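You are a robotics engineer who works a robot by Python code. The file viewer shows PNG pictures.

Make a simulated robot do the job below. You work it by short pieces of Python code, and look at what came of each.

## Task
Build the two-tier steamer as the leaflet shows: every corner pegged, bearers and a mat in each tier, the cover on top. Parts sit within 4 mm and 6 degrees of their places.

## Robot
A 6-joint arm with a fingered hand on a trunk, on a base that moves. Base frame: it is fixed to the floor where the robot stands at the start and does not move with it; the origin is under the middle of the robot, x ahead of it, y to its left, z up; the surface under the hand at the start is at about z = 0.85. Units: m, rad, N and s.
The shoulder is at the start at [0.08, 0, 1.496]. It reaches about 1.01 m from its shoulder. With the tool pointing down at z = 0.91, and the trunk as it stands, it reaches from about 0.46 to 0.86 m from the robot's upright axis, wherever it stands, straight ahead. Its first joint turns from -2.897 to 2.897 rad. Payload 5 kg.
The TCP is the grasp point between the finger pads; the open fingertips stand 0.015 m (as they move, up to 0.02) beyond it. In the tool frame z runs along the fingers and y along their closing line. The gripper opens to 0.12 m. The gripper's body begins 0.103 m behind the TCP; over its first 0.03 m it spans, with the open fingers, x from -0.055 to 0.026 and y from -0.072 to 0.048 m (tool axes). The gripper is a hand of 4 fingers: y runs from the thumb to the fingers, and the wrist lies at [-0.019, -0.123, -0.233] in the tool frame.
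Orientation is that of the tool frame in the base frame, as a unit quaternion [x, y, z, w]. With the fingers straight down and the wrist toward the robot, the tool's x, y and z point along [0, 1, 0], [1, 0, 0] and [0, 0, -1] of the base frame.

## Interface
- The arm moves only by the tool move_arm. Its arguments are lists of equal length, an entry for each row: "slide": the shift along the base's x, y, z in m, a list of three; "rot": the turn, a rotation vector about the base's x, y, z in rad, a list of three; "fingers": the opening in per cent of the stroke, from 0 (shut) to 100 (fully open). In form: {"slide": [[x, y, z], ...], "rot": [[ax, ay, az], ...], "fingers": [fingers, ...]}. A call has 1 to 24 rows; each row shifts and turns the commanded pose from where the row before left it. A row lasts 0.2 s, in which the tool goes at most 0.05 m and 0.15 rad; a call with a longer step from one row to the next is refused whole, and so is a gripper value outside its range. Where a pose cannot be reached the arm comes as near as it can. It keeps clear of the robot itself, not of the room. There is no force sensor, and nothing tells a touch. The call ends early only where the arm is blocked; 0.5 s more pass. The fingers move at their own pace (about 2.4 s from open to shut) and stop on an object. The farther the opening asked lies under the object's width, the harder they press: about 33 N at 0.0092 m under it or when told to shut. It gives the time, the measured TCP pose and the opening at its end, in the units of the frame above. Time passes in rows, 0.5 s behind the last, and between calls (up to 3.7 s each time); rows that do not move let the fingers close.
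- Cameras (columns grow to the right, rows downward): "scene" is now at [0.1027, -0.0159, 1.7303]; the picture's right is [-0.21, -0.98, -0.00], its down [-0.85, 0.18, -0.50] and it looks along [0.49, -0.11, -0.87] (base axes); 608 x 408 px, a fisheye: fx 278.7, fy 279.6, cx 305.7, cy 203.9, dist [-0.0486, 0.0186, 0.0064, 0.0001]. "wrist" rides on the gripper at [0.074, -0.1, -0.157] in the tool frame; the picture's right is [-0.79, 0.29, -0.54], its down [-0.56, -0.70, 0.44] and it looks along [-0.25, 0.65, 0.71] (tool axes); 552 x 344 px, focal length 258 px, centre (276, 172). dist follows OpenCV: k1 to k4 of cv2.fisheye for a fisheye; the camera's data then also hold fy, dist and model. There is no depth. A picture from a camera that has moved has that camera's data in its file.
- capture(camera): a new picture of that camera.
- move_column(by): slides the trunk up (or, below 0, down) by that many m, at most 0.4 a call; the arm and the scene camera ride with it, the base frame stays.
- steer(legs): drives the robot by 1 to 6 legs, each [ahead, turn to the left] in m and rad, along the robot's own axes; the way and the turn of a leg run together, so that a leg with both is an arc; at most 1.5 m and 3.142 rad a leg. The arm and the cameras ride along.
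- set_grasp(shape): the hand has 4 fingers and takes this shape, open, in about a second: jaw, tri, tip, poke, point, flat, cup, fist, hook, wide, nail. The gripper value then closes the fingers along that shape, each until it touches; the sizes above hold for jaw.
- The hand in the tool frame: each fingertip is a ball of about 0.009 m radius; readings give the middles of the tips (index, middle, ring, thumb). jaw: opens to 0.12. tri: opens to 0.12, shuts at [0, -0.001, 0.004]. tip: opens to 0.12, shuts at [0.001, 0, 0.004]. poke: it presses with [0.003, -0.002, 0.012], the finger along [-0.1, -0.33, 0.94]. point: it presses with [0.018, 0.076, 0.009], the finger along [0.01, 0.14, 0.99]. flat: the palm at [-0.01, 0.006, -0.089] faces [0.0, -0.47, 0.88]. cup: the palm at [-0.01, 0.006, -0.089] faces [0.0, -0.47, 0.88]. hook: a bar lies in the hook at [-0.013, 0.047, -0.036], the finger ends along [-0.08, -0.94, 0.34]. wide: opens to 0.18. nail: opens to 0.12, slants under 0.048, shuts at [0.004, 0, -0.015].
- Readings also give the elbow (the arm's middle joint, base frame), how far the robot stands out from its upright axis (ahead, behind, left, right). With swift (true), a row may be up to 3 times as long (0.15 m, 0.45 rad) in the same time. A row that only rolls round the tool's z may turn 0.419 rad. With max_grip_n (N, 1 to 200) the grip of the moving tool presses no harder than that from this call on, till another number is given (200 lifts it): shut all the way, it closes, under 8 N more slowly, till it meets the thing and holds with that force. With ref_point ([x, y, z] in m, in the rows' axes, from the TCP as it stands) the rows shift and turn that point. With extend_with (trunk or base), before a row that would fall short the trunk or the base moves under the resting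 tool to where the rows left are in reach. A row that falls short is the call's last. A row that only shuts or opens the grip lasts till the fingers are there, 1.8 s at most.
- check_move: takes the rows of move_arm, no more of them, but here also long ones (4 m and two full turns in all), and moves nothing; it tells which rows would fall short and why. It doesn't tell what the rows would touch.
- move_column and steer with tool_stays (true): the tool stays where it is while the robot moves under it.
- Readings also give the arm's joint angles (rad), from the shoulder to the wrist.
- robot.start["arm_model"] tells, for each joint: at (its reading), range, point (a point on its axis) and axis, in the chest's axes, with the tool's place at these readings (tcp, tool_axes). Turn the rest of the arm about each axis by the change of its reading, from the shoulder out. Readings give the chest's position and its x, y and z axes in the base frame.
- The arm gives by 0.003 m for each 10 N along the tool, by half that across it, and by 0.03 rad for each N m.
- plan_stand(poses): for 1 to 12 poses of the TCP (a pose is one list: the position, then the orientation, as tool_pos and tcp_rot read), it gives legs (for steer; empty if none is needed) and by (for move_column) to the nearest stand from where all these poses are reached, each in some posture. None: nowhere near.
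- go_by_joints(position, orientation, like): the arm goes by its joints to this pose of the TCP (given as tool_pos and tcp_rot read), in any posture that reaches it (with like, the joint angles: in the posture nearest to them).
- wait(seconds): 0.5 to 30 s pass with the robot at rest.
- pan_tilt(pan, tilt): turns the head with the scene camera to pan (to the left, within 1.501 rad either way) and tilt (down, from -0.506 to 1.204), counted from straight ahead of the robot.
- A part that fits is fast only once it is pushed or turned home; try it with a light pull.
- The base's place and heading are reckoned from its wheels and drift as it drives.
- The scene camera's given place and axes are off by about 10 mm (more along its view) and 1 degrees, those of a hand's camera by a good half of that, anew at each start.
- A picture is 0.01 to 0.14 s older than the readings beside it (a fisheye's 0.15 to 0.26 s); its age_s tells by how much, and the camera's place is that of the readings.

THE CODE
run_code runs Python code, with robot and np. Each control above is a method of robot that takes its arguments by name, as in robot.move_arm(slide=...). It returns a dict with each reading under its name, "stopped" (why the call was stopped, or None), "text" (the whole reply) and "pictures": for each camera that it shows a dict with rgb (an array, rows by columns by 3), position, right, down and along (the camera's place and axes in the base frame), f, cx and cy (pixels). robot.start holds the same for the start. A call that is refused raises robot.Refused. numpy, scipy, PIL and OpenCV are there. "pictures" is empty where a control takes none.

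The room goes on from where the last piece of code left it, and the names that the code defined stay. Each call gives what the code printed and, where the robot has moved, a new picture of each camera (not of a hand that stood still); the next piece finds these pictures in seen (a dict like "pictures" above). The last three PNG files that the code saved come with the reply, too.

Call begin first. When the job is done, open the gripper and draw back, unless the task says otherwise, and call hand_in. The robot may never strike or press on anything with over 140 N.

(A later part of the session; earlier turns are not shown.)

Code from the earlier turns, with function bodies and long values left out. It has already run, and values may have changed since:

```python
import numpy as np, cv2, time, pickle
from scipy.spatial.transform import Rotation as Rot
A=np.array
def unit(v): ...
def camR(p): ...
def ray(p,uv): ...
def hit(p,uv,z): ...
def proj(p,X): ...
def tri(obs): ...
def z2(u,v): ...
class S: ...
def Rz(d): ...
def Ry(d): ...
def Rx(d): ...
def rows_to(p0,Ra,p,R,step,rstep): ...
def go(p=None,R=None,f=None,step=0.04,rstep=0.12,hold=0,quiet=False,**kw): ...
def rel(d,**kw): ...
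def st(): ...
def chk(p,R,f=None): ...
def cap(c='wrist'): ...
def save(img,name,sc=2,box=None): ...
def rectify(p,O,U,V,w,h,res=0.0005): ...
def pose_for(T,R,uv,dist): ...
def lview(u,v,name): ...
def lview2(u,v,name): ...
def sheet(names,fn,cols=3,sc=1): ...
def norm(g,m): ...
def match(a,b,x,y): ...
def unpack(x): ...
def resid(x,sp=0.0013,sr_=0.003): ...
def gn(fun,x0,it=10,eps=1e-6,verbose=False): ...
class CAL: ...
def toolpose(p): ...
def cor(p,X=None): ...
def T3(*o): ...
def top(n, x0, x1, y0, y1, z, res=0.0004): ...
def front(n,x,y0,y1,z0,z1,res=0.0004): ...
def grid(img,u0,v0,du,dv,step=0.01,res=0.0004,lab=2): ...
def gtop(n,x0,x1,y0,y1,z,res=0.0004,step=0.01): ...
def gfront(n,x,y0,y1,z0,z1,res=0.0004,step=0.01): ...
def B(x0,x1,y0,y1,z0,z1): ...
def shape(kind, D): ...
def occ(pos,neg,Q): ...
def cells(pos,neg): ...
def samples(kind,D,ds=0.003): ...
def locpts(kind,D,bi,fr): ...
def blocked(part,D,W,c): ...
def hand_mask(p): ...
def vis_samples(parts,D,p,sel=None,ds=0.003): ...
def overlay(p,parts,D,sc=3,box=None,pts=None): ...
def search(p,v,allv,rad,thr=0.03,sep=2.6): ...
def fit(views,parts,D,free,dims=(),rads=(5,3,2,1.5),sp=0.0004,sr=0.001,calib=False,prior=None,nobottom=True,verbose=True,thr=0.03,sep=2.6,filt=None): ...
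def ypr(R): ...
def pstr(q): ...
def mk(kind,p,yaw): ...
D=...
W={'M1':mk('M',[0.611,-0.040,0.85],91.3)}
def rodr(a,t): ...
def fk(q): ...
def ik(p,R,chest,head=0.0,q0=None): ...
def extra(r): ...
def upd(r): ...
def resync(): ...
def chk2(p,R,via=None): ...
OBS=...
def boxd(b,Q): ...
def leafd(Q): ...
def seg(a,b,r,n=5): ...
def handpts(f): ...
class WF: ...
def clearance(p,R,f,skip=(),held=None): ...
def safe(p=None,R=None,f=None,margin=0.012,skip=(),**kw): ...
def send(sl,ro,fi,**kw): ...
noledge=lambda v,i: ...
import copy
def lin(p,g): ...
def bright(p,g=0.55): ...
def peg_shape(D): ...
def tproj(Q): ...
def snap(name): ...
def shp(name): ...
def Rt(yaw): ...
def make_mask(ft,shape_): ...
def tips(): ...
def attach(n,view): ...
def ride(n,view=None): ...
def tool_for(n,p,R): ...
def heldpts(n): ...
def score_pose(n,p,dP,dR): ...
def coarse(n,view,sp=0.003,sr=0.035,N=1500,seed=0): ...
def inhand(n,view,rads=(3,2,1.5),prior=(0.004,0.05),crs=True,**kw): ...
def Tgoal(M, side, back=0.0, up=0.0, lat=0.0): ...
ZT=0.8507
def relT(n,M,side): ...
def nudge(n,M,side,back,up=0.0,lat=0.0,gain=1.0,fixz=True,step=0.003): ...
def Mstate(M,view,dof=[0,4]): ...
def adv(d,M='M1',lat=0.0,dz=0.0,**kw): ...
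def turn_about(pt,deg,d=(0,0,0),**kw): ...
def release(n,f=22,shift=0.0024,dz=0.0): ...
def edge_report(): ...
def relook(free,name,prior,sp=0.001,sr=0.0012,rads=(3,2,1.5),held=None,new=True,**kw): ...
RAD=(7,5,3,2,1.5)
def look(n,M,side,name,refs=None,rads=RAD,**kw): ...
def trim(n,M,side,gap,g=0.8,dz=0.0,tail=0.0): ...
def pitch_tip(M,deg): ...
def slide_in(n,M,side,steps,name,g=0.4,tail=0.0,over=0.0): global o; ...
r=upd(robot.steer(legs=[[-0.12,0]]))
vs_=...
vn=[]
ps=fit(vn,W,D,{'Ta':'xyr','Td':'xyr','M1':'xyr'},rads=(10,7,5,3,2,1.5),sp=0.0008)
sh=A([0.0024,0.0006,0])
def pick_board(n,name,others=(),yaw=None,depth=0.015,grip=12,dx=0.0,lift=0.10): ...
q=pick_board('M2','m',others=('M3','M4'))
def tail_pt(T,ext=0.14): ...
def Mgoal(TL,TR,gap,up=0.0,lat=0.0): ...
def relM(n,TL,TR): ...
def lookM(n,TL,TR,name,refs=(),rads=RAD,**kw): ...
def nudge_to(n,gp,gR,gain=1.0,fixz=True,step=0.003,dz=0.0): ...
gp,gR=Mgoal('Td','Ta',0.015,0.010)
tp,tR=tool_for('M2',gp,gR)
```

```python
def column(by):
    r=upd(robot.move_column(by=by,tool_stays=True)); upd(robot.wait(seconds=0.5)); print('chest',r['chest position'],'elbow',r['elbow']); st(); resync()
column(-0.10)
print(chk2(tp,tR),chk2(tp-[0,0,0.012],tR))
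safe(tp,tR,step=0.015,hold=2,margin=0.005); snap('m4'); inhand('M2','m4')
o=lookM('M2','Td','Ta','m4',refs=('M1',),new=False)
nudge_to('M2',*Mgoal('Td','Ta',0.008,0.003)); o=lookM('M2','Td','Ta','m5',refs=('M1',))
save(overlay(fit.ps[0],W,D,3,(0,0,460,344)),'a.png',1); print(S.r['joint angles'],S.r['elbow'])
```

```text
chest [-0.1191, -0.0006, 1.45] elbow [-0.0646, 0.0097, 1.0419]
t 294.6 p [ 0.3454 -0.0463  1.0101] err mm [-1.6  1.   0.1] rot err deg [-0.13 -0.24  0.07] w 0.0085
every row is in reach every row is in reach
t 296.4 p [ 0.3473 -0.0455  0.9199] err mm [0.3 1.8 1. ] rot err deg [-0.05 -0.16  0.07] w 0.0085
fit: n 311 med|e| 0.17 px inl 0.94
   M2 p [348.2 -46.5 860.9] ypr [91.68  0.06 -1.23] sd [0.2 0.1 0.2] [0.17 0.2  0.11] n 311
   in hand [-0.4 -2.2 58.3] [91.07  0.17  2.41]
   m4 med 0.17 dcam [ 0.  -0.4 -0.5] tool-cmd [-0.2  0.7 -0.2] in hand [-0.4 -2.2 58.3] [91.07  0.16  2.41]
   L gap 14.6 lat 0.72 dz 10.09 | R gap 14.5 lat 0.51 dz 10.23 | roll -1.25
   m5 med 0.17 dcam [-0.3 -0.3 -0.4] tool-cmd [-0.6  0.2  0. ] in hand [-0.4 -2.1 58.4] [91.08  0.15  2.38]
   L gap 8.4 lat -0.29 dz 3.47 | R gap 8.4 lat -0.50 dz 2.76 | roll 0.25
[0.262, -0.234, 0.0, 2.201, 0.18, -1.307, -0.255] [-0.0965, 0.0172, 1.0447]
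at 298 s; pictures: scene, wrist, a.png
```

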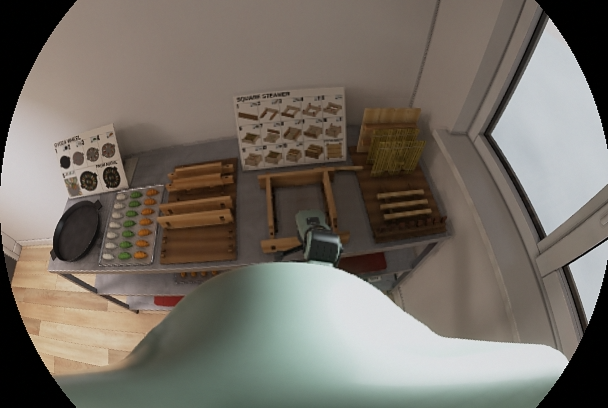

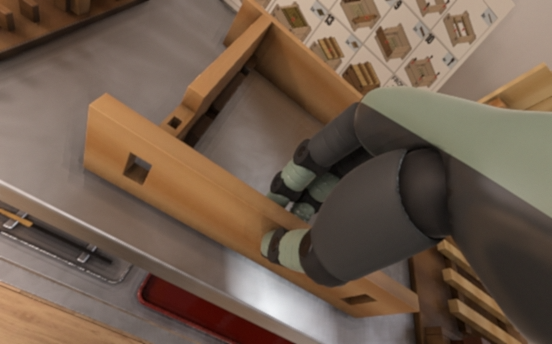

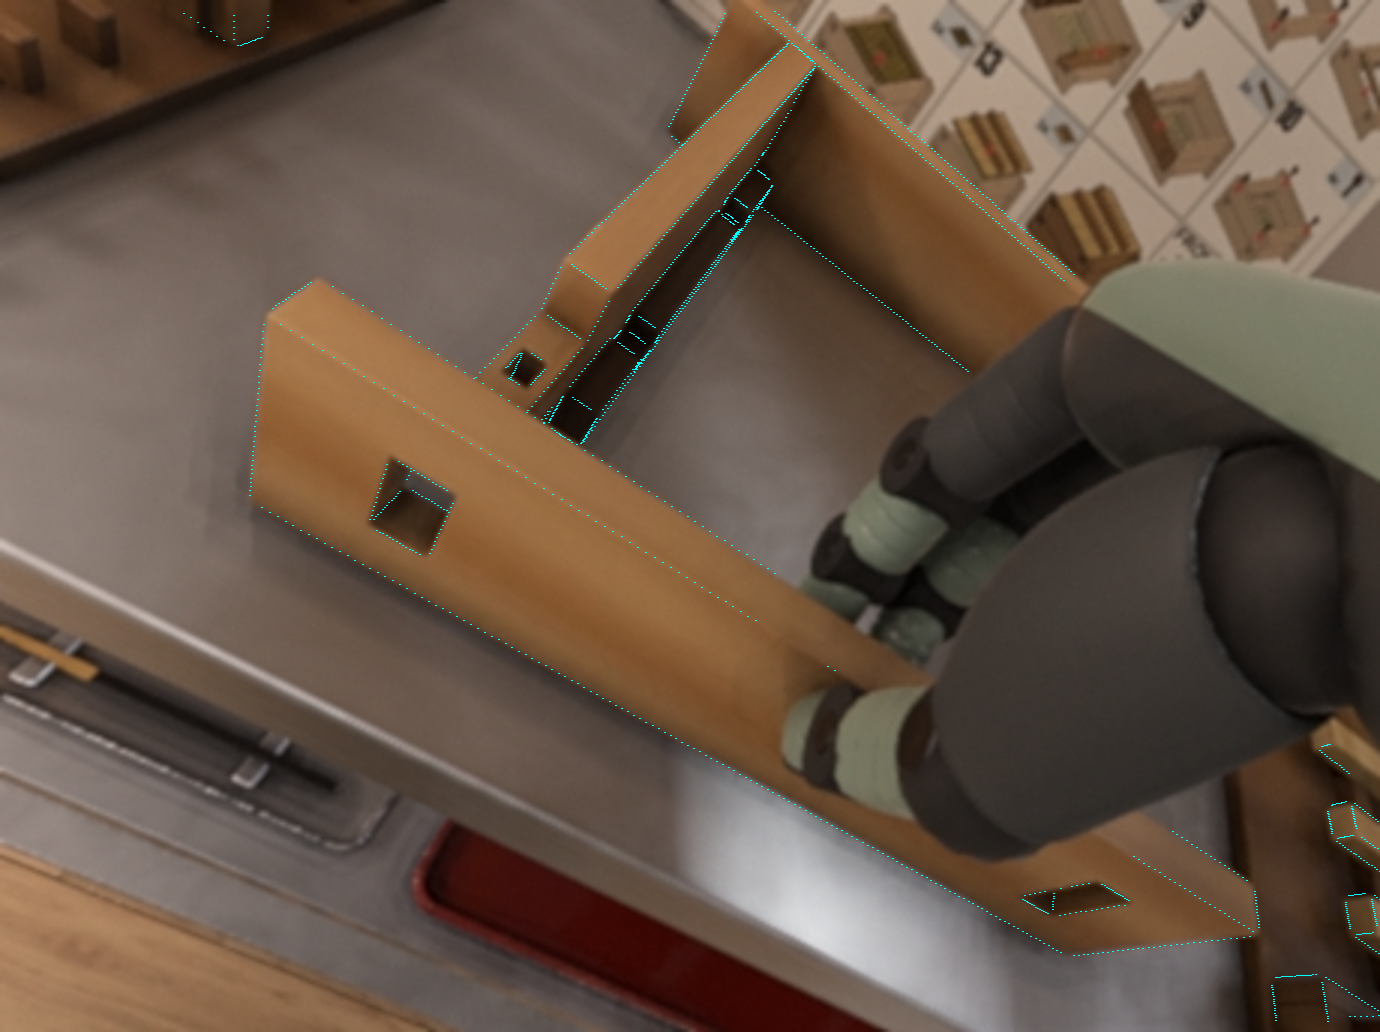

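```python
REFM=('M1',)
nudge_to('M2',*Mgoal('Td','Ta',0.005,0.0002),step=0.002); o=lookM('M2','Td','Ta','m6',refs=REFM)
for i in range(3):
    nudge_to('M2',*Mgoal('Td','Ta',0.002,0.0),gain=0.8,step=0.002,fixz=(i==0)); o=lookM('M2','Td','Ta','m7',refs=REFM)
    if abs(o['L'][1]+o['R'][1])/2<0.0002: break
save(overlay(fit.ps[0],W,D,6,(70,60,230,200)),'a.png',1)
```

```text
m6 med 0.19 dcam [ 0.3 -0.2 -0.3] tool-cmd [-0.4  0.1  0.4] in hand [-0.6 -2.1 58.1] [91.08  0.43  2.35]
   L gap 4.7 lat -0.07 dz 0.67 | R gap 4.7 lat -0.28 dz 1.14 | roll -0.23
   m7 med 0.16 dcam [-0.4 -0.1  0.1] tool-cmd [0.4 0.5 0.9] in hand [-0.8 -3.3 57.9] [91.19  0.44  3.51]
   L gap 2.5 lat 0.36 dz 0.30 | R gap 2.1 lat 0.15 dz 0.94 | roll 0.94
   m7 med 0.18 dcam [-0.4  0.1  0.2] tool-cmd [0.1 0.7 0.9] in hand [-0.7 -3.3 57.9] [91.21  0.43  3.54]
   L gap 2.5 lat 0.33 dz 0.31 | R gap 2.1 lat 0.12 dz 0.95 | roll 0.96
   m7 med 0.18 dcam [-0.1 -0.2 -0.6] tool-cmd [ 1.  -0.   0.8] in hand [-0.6 -3.2 57.8] [91.37  0.47  3.36]
   L gap 1.2 lat -0.42 dz 0.26 | R gap 1.5 lat -0.63 dz 1.04 | roll 1.18
at 300 s; pictures: scene, wrist, a.png
```

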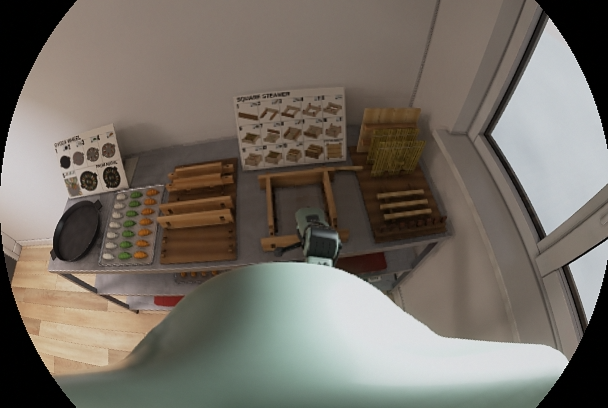

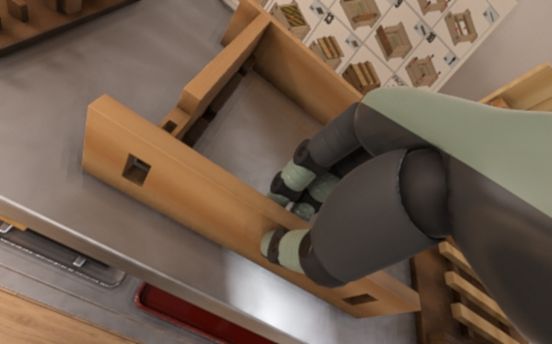

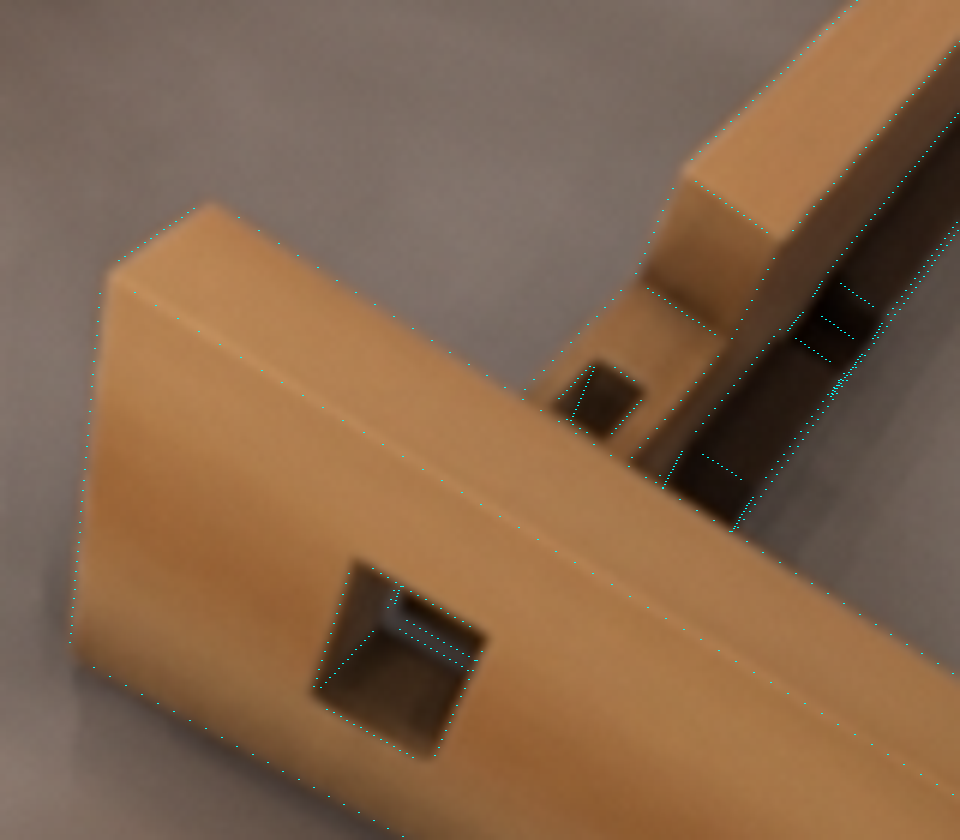

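```python
def latM(): return (o['L'][1]+o['R'][1])/2
def gapM(): return (o['L'][0]+o['R'][0])/2
def frame_moved(names=('Td','M1')):
    # the frame against the raw camera reading
    print('    frame shift vs reading',np.round(-fit.dv[0,:3]*1e3,1))
for i in range(4):
    if abs(latM())<0.00025: break
    adv(0,lat=-0.8*latM()); o=lookM('M2','Td','Ta','m8',refs=REFM)
ims=[]
if abs(latM())<0.00035:
    for i in range(3):
        adv(0.0018); o=lookM('M2','Td','Ta','m9_%d'%i,refs=REFM); ims.append(overlay(fit.ps[0],W,D,6,(110,100,210,200)))
        if gapM()<0 and False: break
    save(np.hstack(ims),'a.png',1)
```

```text
m8 med 0.18 dcam [-0.  -0.2 -0.5] tool-cmd [ 1.  -0.4  0.9] in hand [-0.6 -3.3 57.8] [91.29  0.47  3.48]
   L gap 1.2 lat -0.35 dz 0.33 | R gap 1.5 lat -0.56 dz 1.02 | roll 1.27
   m8 med 0.18 dcam [-0.9 -0.3 -0.7] tool-cmd [ 0.  -0.2  0.7] in hand [-0.6 -2.1 58. ] [91.17  0.47  2.23]
   L gap 1.5 lat 0.26 dz 0.41 | R gap 2.2 lat 0.05 dz 0.73 | roll -0.03
   m9_0 med 0.18 dcam [-0.4 -0.2 -0.1] tool-cmd [-0.1  0.4  0.4] in hand [-0.7 -3.4 57.5] [91.19  0.45  3.52]
   L gap 0.3 lat 0.69 dz 0.20 | R gap 1.1 lat 0.48 dz 0.89 | roll 1.20
   m9_1 med 0.19 dcam [-0.8 -0.5 -0.9] tool-cmd [0.7 0.4 0.2] in hand [-0.7 -4.7 57.4] [91.28  0.39  4.77]
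   L gap -1.3 lat 0.75 dz 0.04 | R gap -1.4 lat 0.54 dz 0.43 | roll 2.54
   m9_2 med 0.18 dcam [-0.3 -0.9 -0.5] tool-cmd [-0.   0.4  0.4] in hand [-0.7 -5.2 57.3] [91.16  0.4   5.36]
   L gap -2.4 lat 0.72 dz 0.28 | R gap -2.1 lat 0.51 dz 0.76 | roll 3.16
at 303 s; pictures: scene, wrist, a.png
```

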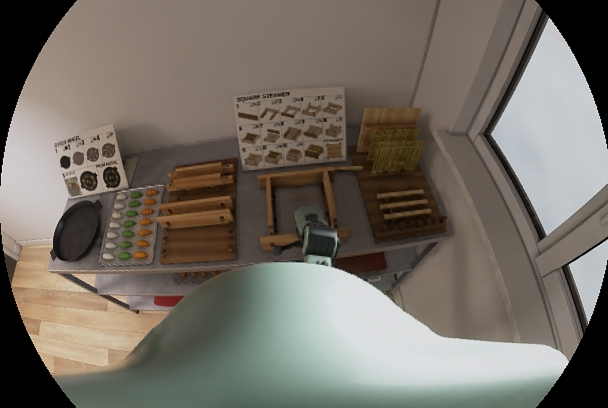

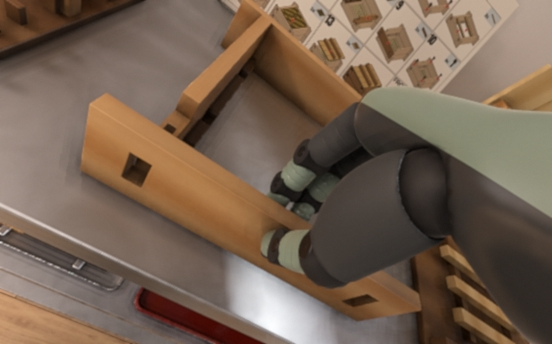

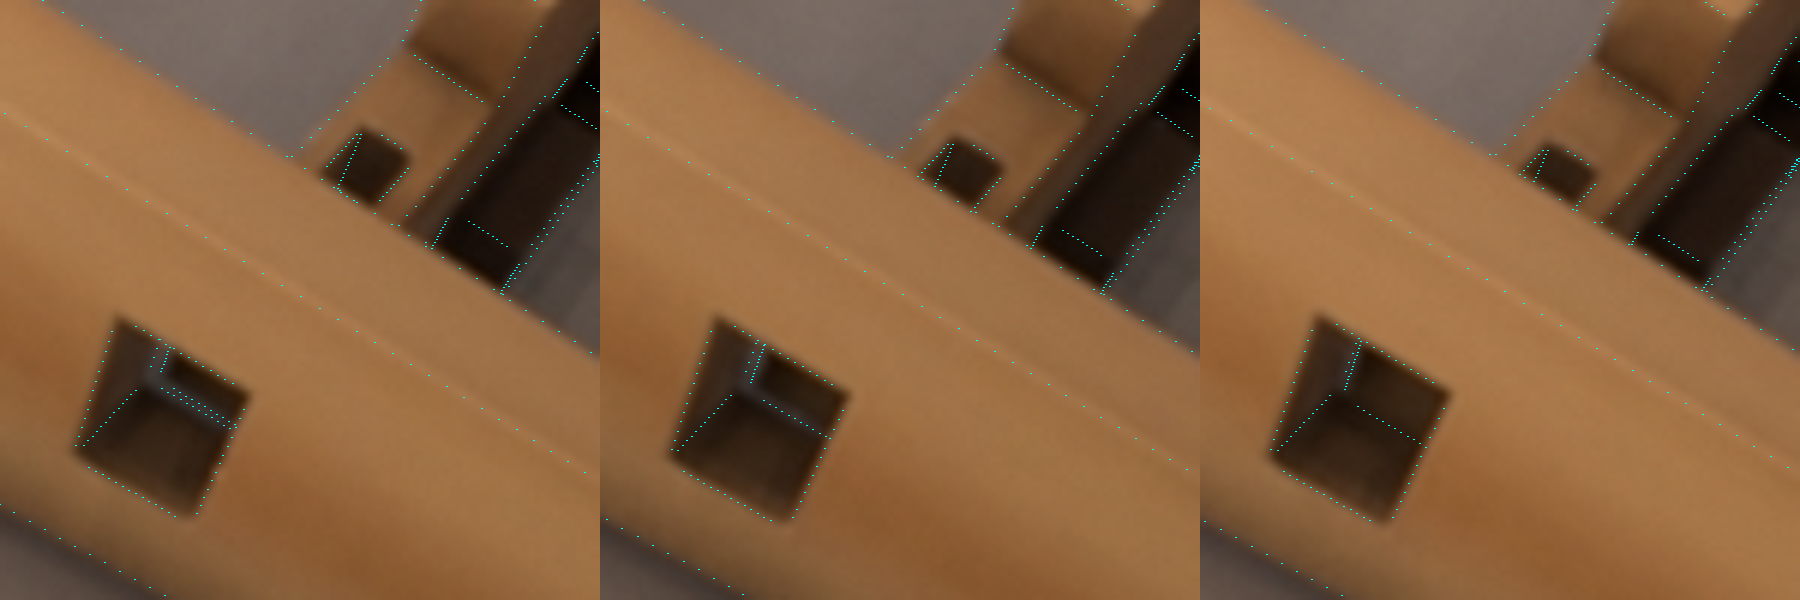

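```python
def roll_tool(n,deg,d=(0,0,0),**kw):
    m=W[n]; ax=Rz(ypr(m['R'])[0])@A([1,0,0]); dR=Rot.from_rotvec(np.radians(deg)*ax).as_matrix(); c=S.tp+S.tR@A([0,0,0.004])
    go(S.cp+c+dR@(S.tp-c)-S.tp+Rz(ypr(m['R'])[0])@A(d),dR@S.cR,hold=1,quiet=True,**kw)
roll_tool('M2',-1.0,(-0.0005,-0.0005,0.0006)); o=lookM('M2','Td','Ta','m10',refs=REFM)
for i in range(3):
    roll_tool('M2',-np.clip(0.5*o['roll'],-0.7,0.7),(-0.5*latM(),-0.003,0.0002 if o['roll']>1.5 else 0),step=0.0015); o=lookM('M2','Td','Ta','m11_%d'%i,refs=REFM)
    if fit.dv[0,0]<-0.0018: print('frame pushed?'); break
save(overlay(fit.ps[0],W,D,3,(0,0,460,344)),'a.png',1)
```

```text
m10 med 0.19 dcam [ 0.1 -0.7 -0.8] tool-cmd [-0.2  0.3 -0.2] in hand [-0.4 -4.2 57.6] [90.59  0.3   4.28]
   L gap -4.5 lat 0.29 dz 0.21 | R gap -2.1 lat 0.07 dz 0.59 | roll 1.21
   m11_0 med 0.20 dcam [-0.9 -0.6 -0. ] tool-cmd [-0.1  0.1  0.2] in hand [-0.4 -4.6 57.5] [91.1   0.31  4.7 ]
   L gap -6.6 lat 0.02 dz 0.72 | R gap -6.1 lat -0.20 dz 1.38 | roll 1.22
   m11_1 med 0.20 dcam [ 0.2 -0.2  0. ] tool-cmd [ 0.1  0.1 -0.1] in hand [-0.8 -4.4 57.5] [90.58  0.57  4.44]
   L gap -11.1 lat -0.01 dz 0.65 | R gap -8.6 lat -0.24 dz 0.74 | roll 0.08
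   m11_2 med 0.22 dcam [-0.4  0.2  0. ] tool-cmd [ 0.6  0.9 -0. ] in hand [-1.3 -4.3 57.4] [91.2   0.45  4.13]
   L gap -13.5 lat 0.21 dz 0.84 | R gap -13.1 lat -0.00 dz 0.85 | roll -0.29
at 306 s; pictures: scene, wrist, a.png
```

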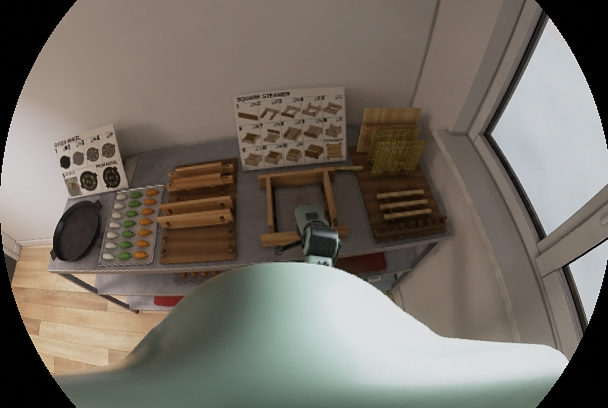

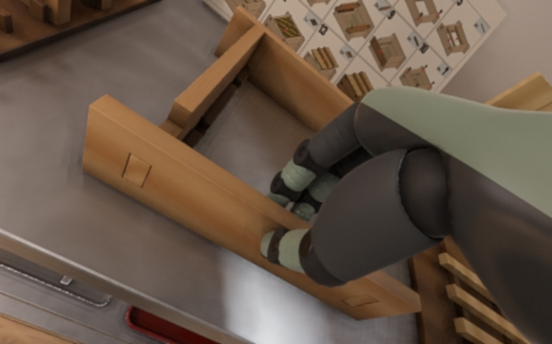

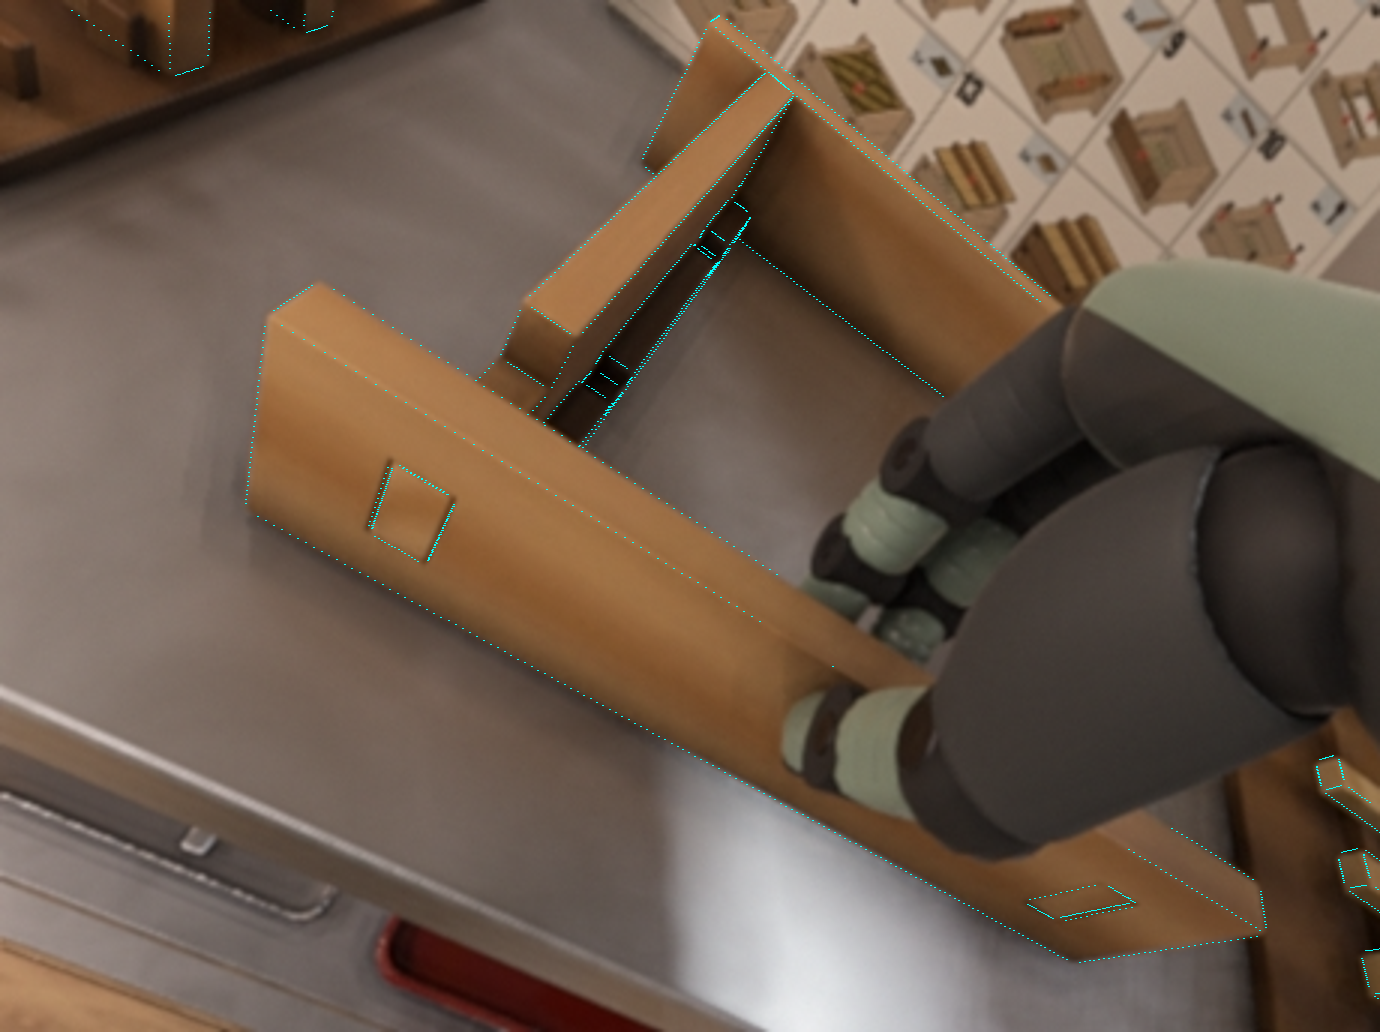

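```python
def pushM(n,TL,TR,steps,name,over=0.0):
    global o
    for i,d in enumerate(steps):
        dd=min(d,gapM()+0.042+over); dzm=(o['L'][2]+o['R'][2])/2
        roll_tool(n,-np.clip(0.4*o['roll'],-0.5,0.5),(-0.4*latM(),-dd,-0.3*(dzm-0.0005)),step=0.0015); o=lookM(n,TL,TR,name+'_%d'%i,refs=REFM)
        if fit.dv[0,0]<-0.0018: print('frame pushed?'); break
pushM('M2','Td','Ta',[0.005,0.006,0.006,0.006,0.004],'m12')
save(overlay(fit.ps[0],W,D,3,(0,0,460,344)),'a.png',1)
```

```text
m12_0 med 0.21 dcam [-0.  -0.9 -0.5] tool-cmd [-0.1  0.7 -0.2] in hand [-1.  -4.4 57.5] [91.37  0.6   4.46]
   L gap -17.5 lat 0.29 dz 0.30 | R gap -18.0 lat 0.08 dz 0.56 | roll 0.05
   m12_1 med 0.22 dcam [-0.7 -0.9 -1. ] tool-cmd [ 0.6  0.2 -0. ] in hand [-0.9 -4.  58.2] [91.06  0.88  4.37]
   L gap -25.2 lat 0.16 dz -0.54 | R gap -24.3 lat -0.05 dz 0.63 | roll 0.01
   m12_2 med 0.24 dcam [-0.6 -0.1 -0.3] tool-cmd [ 0.1  0.8 -0.5] in hand [-1.  -3.9 58. ] [91.32  0.7   4.05]
   L gap -30.2 lat 0.42 dz -0.59 | R gap -30.1 lat 0.21 dz 0.13 | roll -0.38
   m12_3 med 0.22 dcam [ 0.5 -0.7 -2.1] tool-cmd [ 0.5  0.7 -0.9] in hand [-0.9 -4.7 57.7] [91.29  0.71  4.75]
   L gap -36.2 lat 0.27 dz -0.16 | R gap -36.2 lat 0.06 dz 0.28 | roll 0.30
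   m12_4 med 0.21 dcam [-0.1 -0.3 -1.6] tool-cmd [ 0.   0.2 -1.4] in hand [-0.3 -4.3 57.8] [90.5   0.92  4.51]
   L gap -41.5 lat 0.87 dz -1.02 | R gap -38.5 lat 0.64 dz 0.14 | roll 0.07
at 311 s; pictures: scene, wrist, a.png
```

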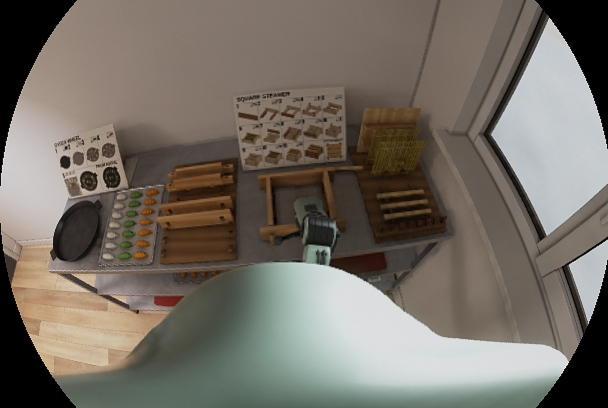

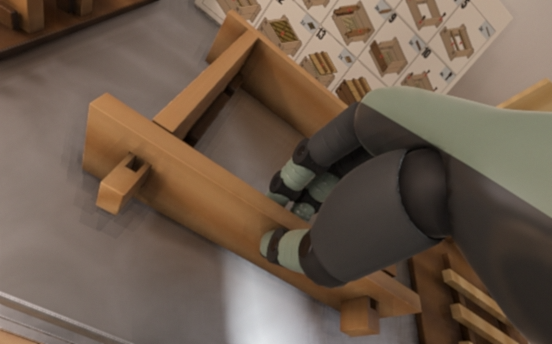

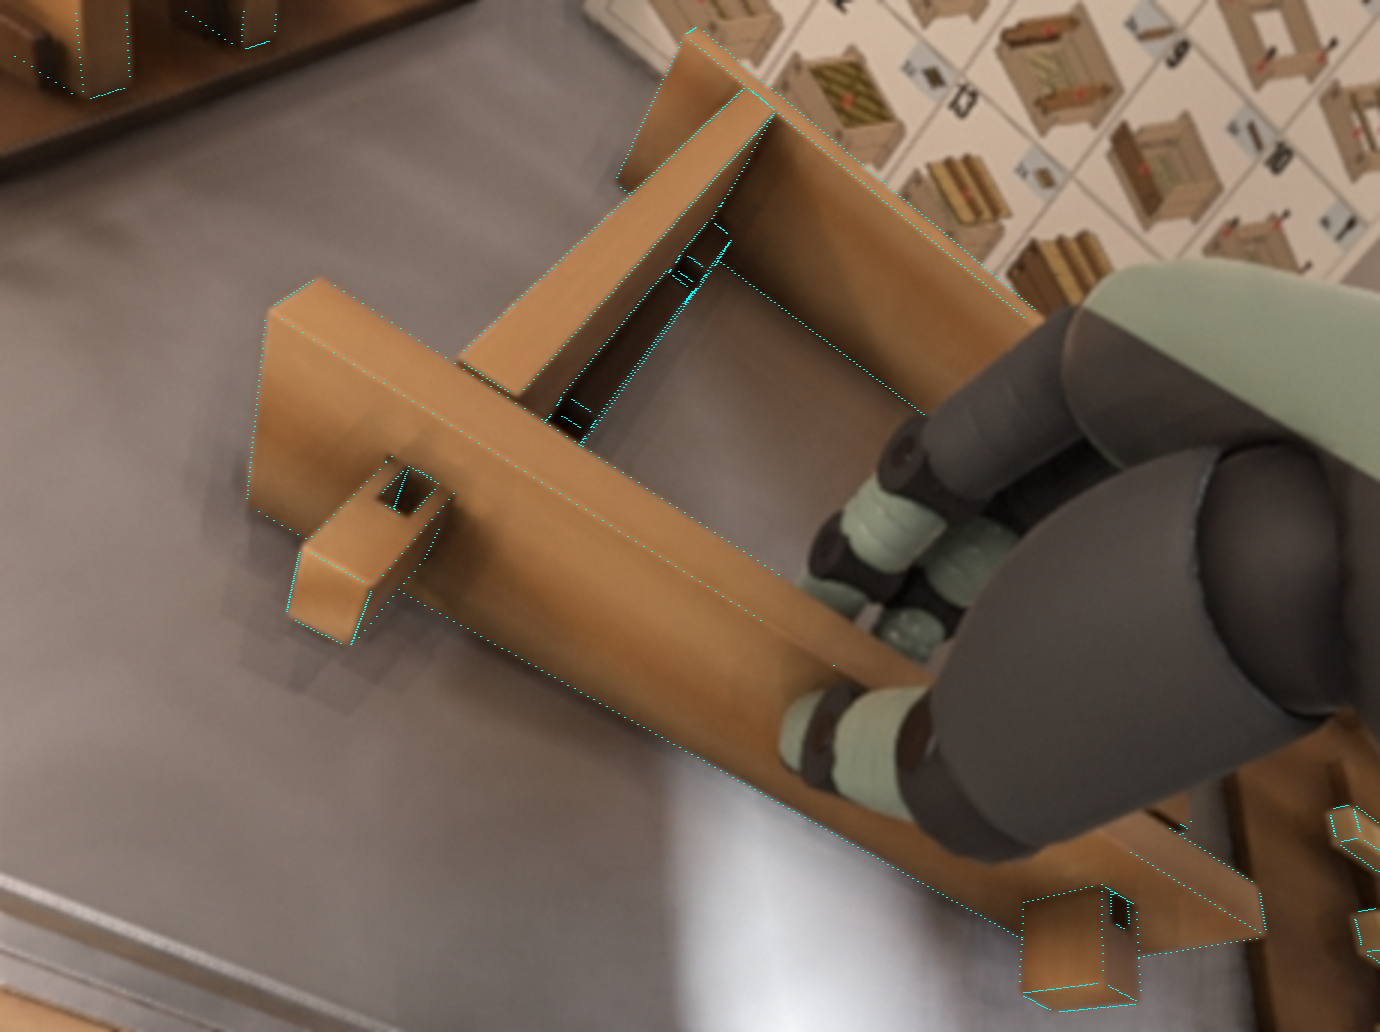

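```python
turn_about(W['M2']['p'],0.5,Rz(91.7)@A([-0.0003,-0.002,0]),step=0.001); o=lookM('M2','Td','Ta','m13',refs=REFM)
adv(0.0015,step=0.001); o=lookM('M2','Td','Ta','m14',refs=REFM)
adv(0.0012,step=0.001); o=lookM('M2','Td','Ta','m15',refs=REFM)
save(np.hstack([overlay(fit.ps[0],{},D,7,(90,90,200,220)),overlay(fit.ps[0],{},D,7,(325,214,435,344))]),'a.png',1)
```

```text
m13 med 0.24 dcam [ 0.3 -0.4 -1.5] tool-cmd [ 0.2  0.3 -1.5] in hand [-0.5 -4.7 57.5] [90.66  0.71  4.76]
   L gap -42.2 lat 0.02 dz -0.42 | R gap -41.6 lat -0.19 dz 0.26 | roll 0.32
   m14 med 0.23 dcam [ 0.4 -0.1 -1.2] tool-cmd [-0.8  0.2 -1.6] in hand [-0.5 -4.4 57.5] [90.63  0.74  4.29]
   L gap -42.8 lat 0.04 dz -0.76 | R gap -42.1 lat -0.17 dz -0.10 | roll -0.11
   m15 med 0.25 dcam [-1.3  1.  -1.3] tool-cmd [-1.5  0.2 -1.5] in hand [-0.5 -4.3 57.6] [90.57  0.74  4.14]
   L gap -43.5 lat 0.08 dz -0.77 | R gap -42.3 lat -0.13 dz -0.26 | roll -0.19
at 314 s; pictures: scene, wrist, a.png
```

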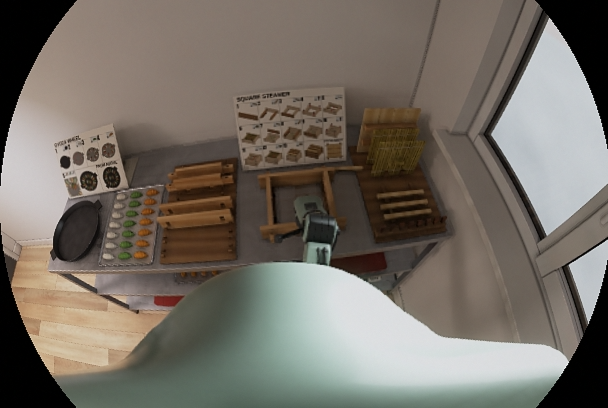

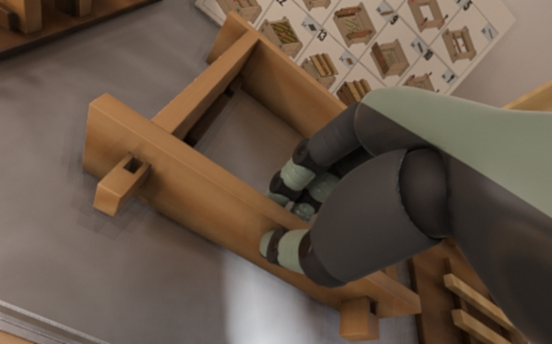

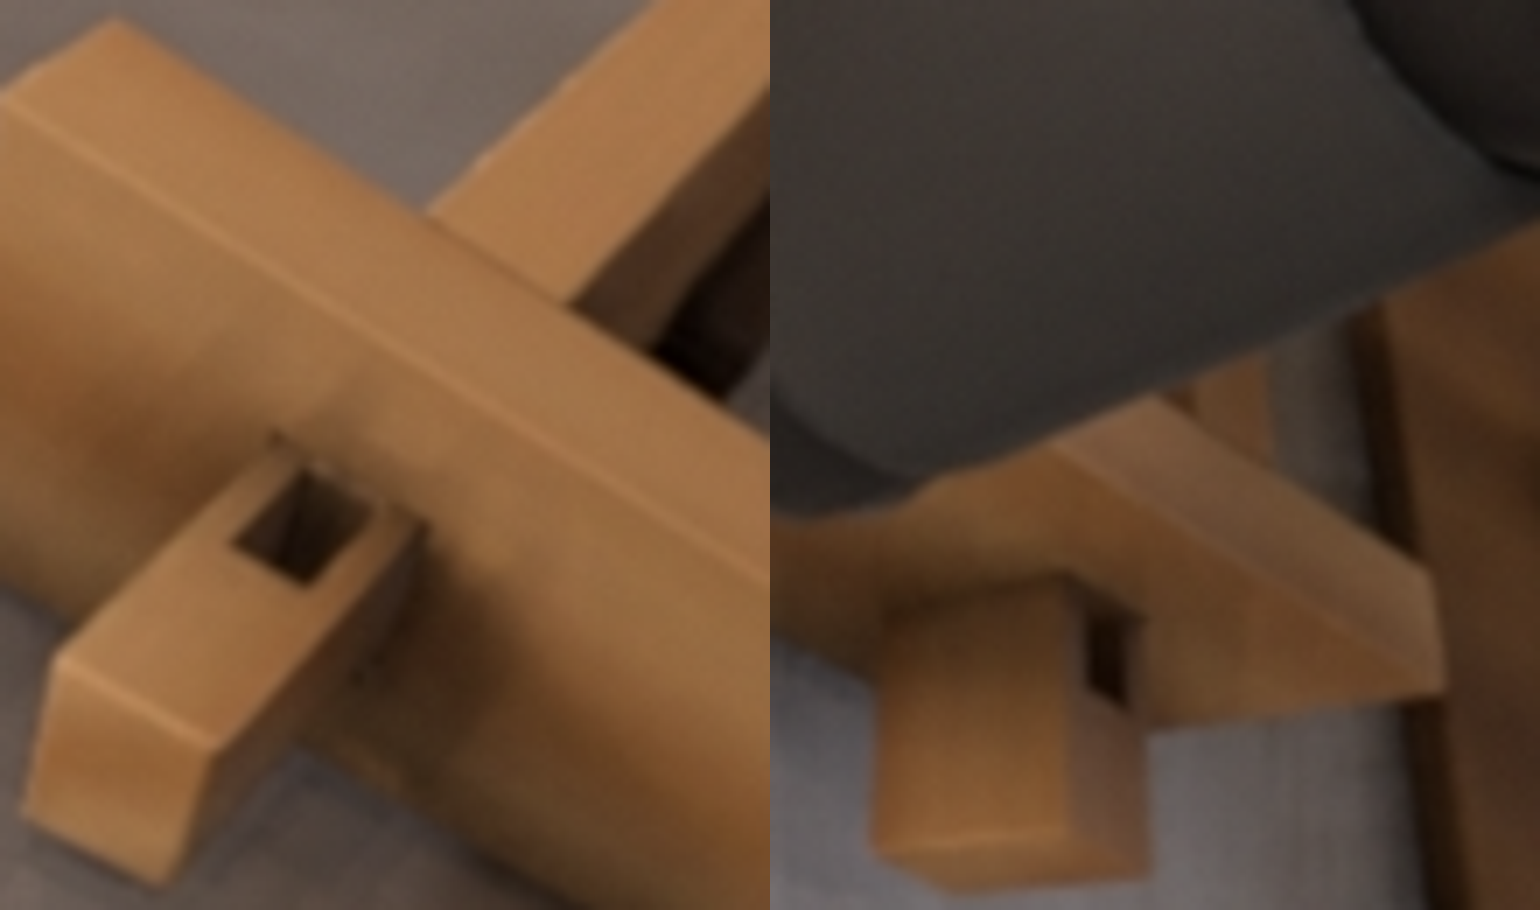

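```python
release('M2',shift=0.0004)
rel([0,0,0.045],step=0.012,quiet=True)
OBS['M2']=B(0.39,0.415,-0.19,0.10,0.85,0.922); OBS['M1']=B(0.60,0.626,-0.184,0.10,0.85,0.922)
def survey(vs_,pre):
    vn=[]
    for i,(p,R) in enumerate(vs_):
        try: safe(p,R,hold=2,quiet=True); snap(pre+'%d'%i); vn.append(pre+'%d'%i)
        except RuntimeError as e: print(i,e)
    return vn
vn=survey([([0.40,-0.03,0.97],Rt(0)),([0.40,-0.23,0.97],Rt(0)),([0.56,-0.18,0.98],Rt(-60)),([0.58,0.0,0.98],Rt(-60)),([0.50,-0.12,0.99],Rt(25))],'f')
for n in['Td','Ta','M1','M2']: W[n]['R']=Rz(ypr(W[n]['R'])[0]); W[n]['p'][2]=ZT
ps=fit(vn,W,D,{'Ta':'xyr','Td':'xyr','M1':'xyr','M2':'xyr'},rads=RAD,sp=0.0008); relT('Ta','M1',-1); relT('Td','M1',1); relM('M2','Td','Ta'); print(np.round(fit.dv[:,:3]*1e3,1))
sheet([overlay(p,W,D,2,(0,0,400,344)) for p in ps[:4]],'a.png',2)
```

```text
t 315.6 p [ 0.4062 -0.0464  0.9094] err mm [-0.1 -0.  -0.2] rot err deg [ 0.3   0.14 -0.06] w 0.026
fit: n 2593 med|e| 0.22 px inl 0.84
   Ta p [ 512.8 -148.8  850.7] ypr [1.57 0.   0.  ] sd [0.4 0.4 0. ] [0.   0.   0.06] n 770
   Td p [507.3  61.4 850.7] ypr [-178.49    0.      0.  ] sd [0.4 0.4 0. ] [0.   0.   0.05] n 736
   M1 p [614.9 -40.8 850.7] ypr [91.59  0.    0.  ] sd [0.4 0.4 0. ] [0.   0.   0.07] n 639
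   M2 p [405.4 -46.8 850.7] ypr [91.48  0.    0.  ] sd [0.4 0.4 0. ] [0.   0.   0.07] n 448
   tip gap -41.9 lat -0.12 dz -0.00 | tail lat -0.01 dz -0.00 | roll 0.00
   tip gap -42.3 lat -0.01 dz -0.00 | tail lat 0.39 dz -0.00 | roll 0.00
   L gap -42.3 lat -0.52 dz -0.00 | R gap -42.3 lat -0.11 dz -0.00 | roll 0.00
[[ 0.3  0.1 -1.6]
 [-0.8  0.   0.2]
 [ 0.2  0.2 -0.2]
 [-0.   0.2 -0.2]
 [ 0.4 -0.5 -0.6]]
at 327 s; pictures: scene, wrist, a.png
```

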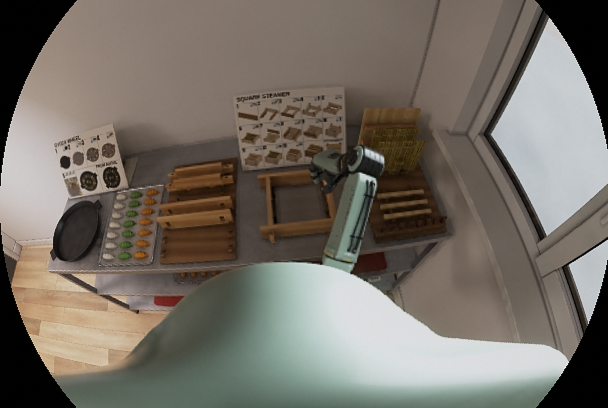

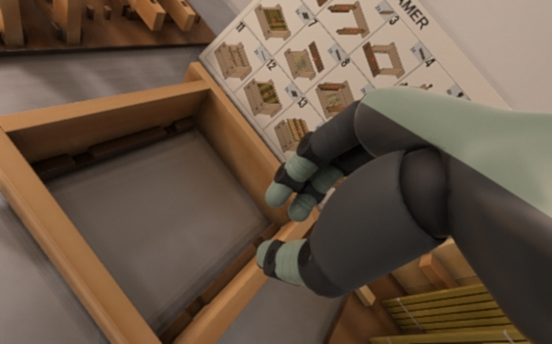

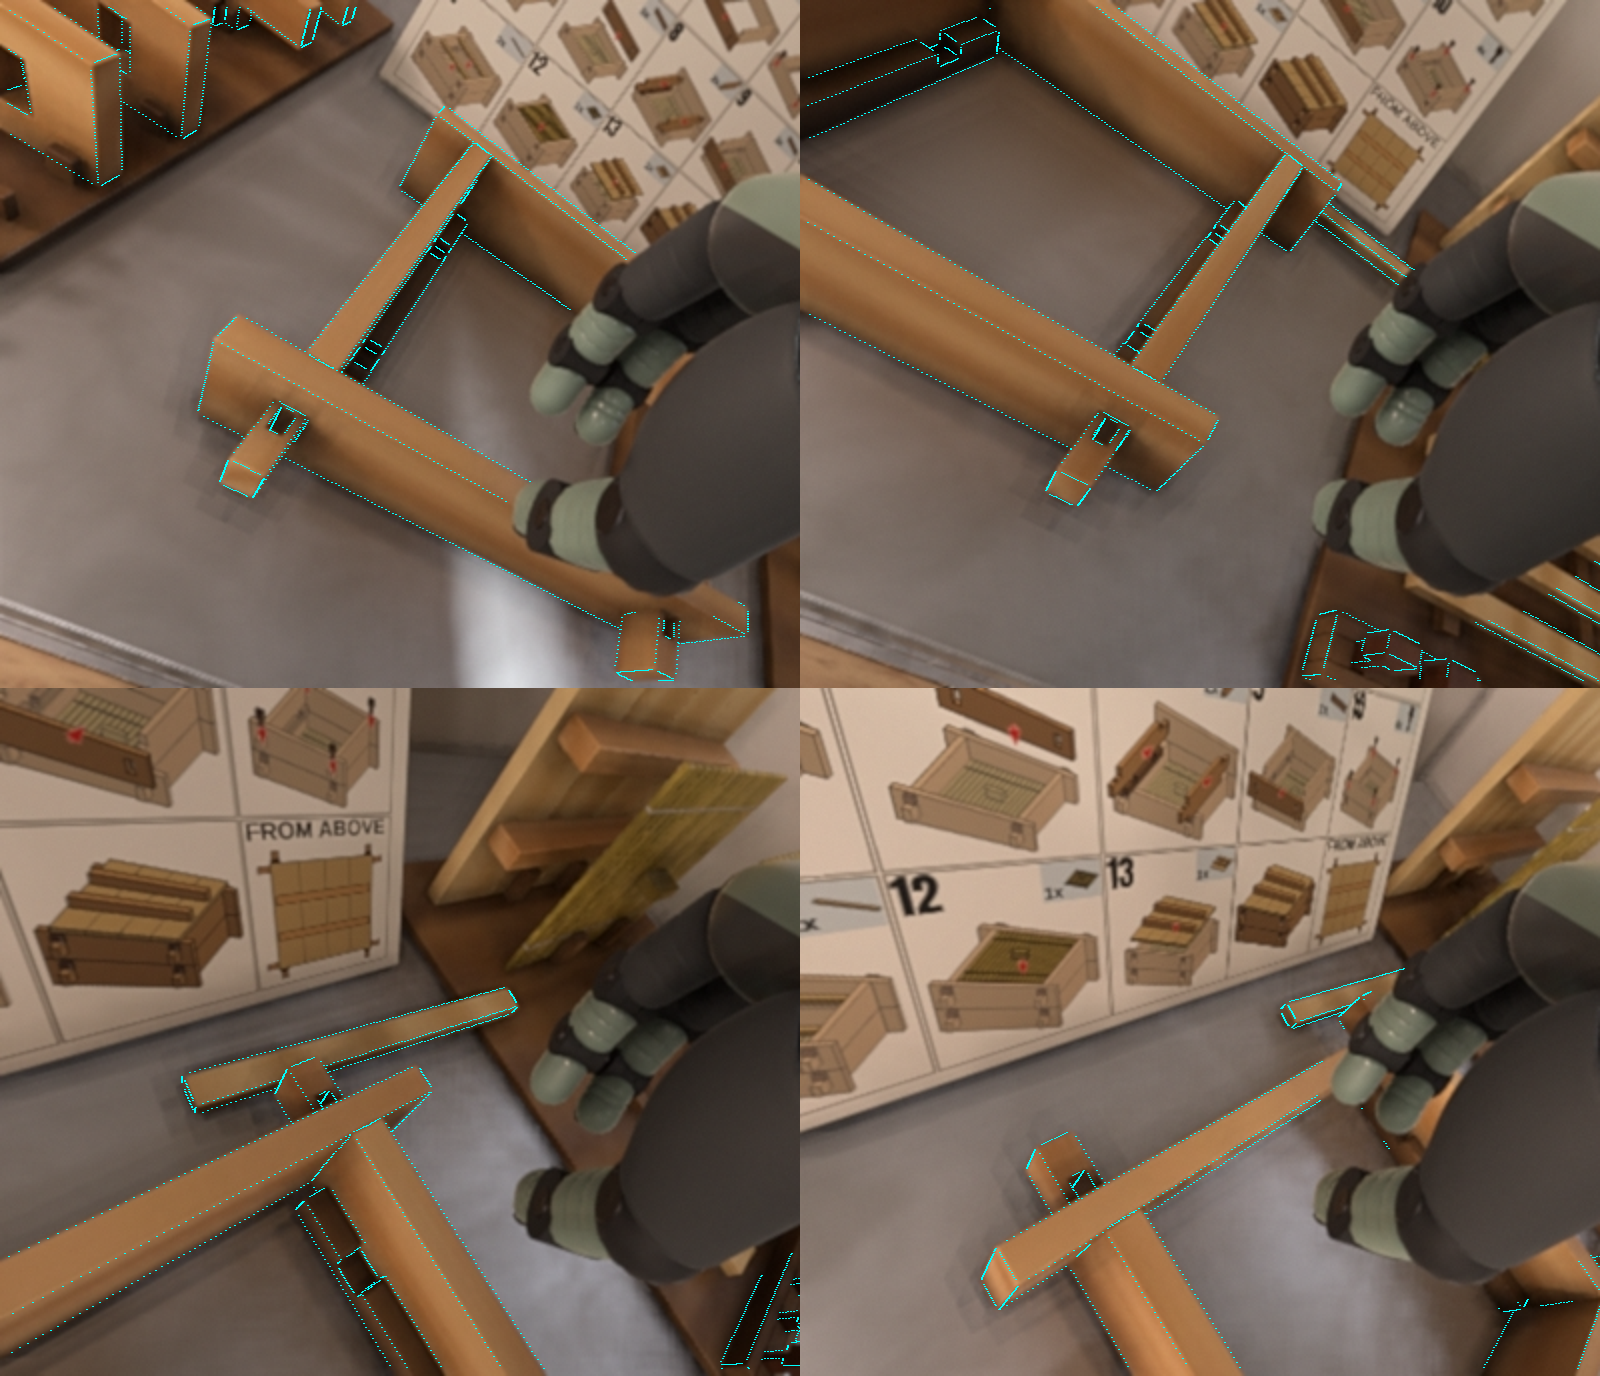

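```python
D.update(Pt=0.010,Pw=0.018,Ph=0.019,Sw=0.006,sH=0.02)
safe([0.42,-0.25,1.0],Rt(1.5),quiet=True)
shp('tip'); go(f=20,hold=2,quiet=True)
vn=survey([([0.35,-0.37,0.965],Rt(1.5)),([0.33,-0.39,0.965],Rt(-30)),([0.37,-0.45,0.965],Rt(1.5)),([0.37,-0.308,0.95],Rt(1.5))],'g')
PN=['P%d'%i for i in range(8)]
ps=fit([lin(n,0.8) for n in vn],W,D,{**{n:[0,1,2] for n in PN},'strip':[0,1],'B3':'xyr','B4':'xyr','B1':'xyr'},dims=['Pw','Pt','Ph','Sw','sH'],rads=(5,3,2,1.5),thr=0.012,sep=2.0,sp=0.0006)
save(np.vstack([overlay(bright(ps[0]),W,D,5,(100,130,360,260)),overlay(bright(ps[2]),W,D,5,(60,120,320,260))]),'a.png',1)
```

```text
3 too near pegs: 0.012 at t=0.57 going to [ 0.37  -0.308  0.95 ]
fit: n 2035 med|e| 0.31 px inl 0.79
   P0 p [ 365.9 -306.8  865.2] ypr [91.42  0.    0.  ] sd [0.5 0.4 0.5] [0. 0. 0.] n 199
   P1 p [ 366.3 -340.6  866.7] ypr [91.42  0.    0.  ] sd [0.5 0.4 0.6] [0. 0. 0.] n 173
   P2 p [ 367.1 -374.6  866.8] ypr [91.42  0.    0.  ] sd [0.5 0.4 0.6] [0. 0. 0.] n 184
   P3 p [ 368.8 -409.4  865.1] ypr [91.42  0.    0.  ] sd [0.6 0.5 0.8] [0. 0. 0.] n 117
   P4 p [ 368.7 -442.9  867.2] ypr [91.42  0.    0.  ] sd [0.8 0.7 1.3] [0. 0. 0.] n 70
   P5 p [ 371.6 -479.6  862.6] ypr [91.42  0.    0.  ] sd [1.  1.4 1.5] [0. 0. 0.] n 17
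   P6 p [ 368.8 -507.1  868.6] ypr [91.42  0.    0.  ] sd [1.7 2.8 2.5] [0. 0. 0.] n 31
   P7 p [ 375.8 -553.3  859. ] ypr [91.42  0.    0.  ] sd [1.5 2.8 2.3] [0. 0. 0.] n 76
   strip p [ 371.  -424.5  861. ] ypr [91.4  0.   0. ] sd [0.5 0.4 0. ] [0. 0. 0.] n 330
   B3 p [ 424.  -425.7  873.2] ypr [91.49  0.    0.  ] sd [0.5 0.4 0. ] [0.   0.   0.21] n 275
   B4 p [ 465.7 -424.7  873.1] ypr [91.46  0.    0.  ] sd [0.5 0.4 0. ] [0.   0.   0.23] n 270
   B1 p [ 511.4 -423.3  873.1] ypr [90.99  0.    0.  ] sd [0.6 0.5 0. ] [0.   0.   0.24] n 293
   Pw=17.6(0.1) Pt=9.8(0.1) Ph=17.4(0.2) Sw=7.6(0.2) sH=22.2(0.6)
at 336 s; pictures: scene, wrist, a.png
```

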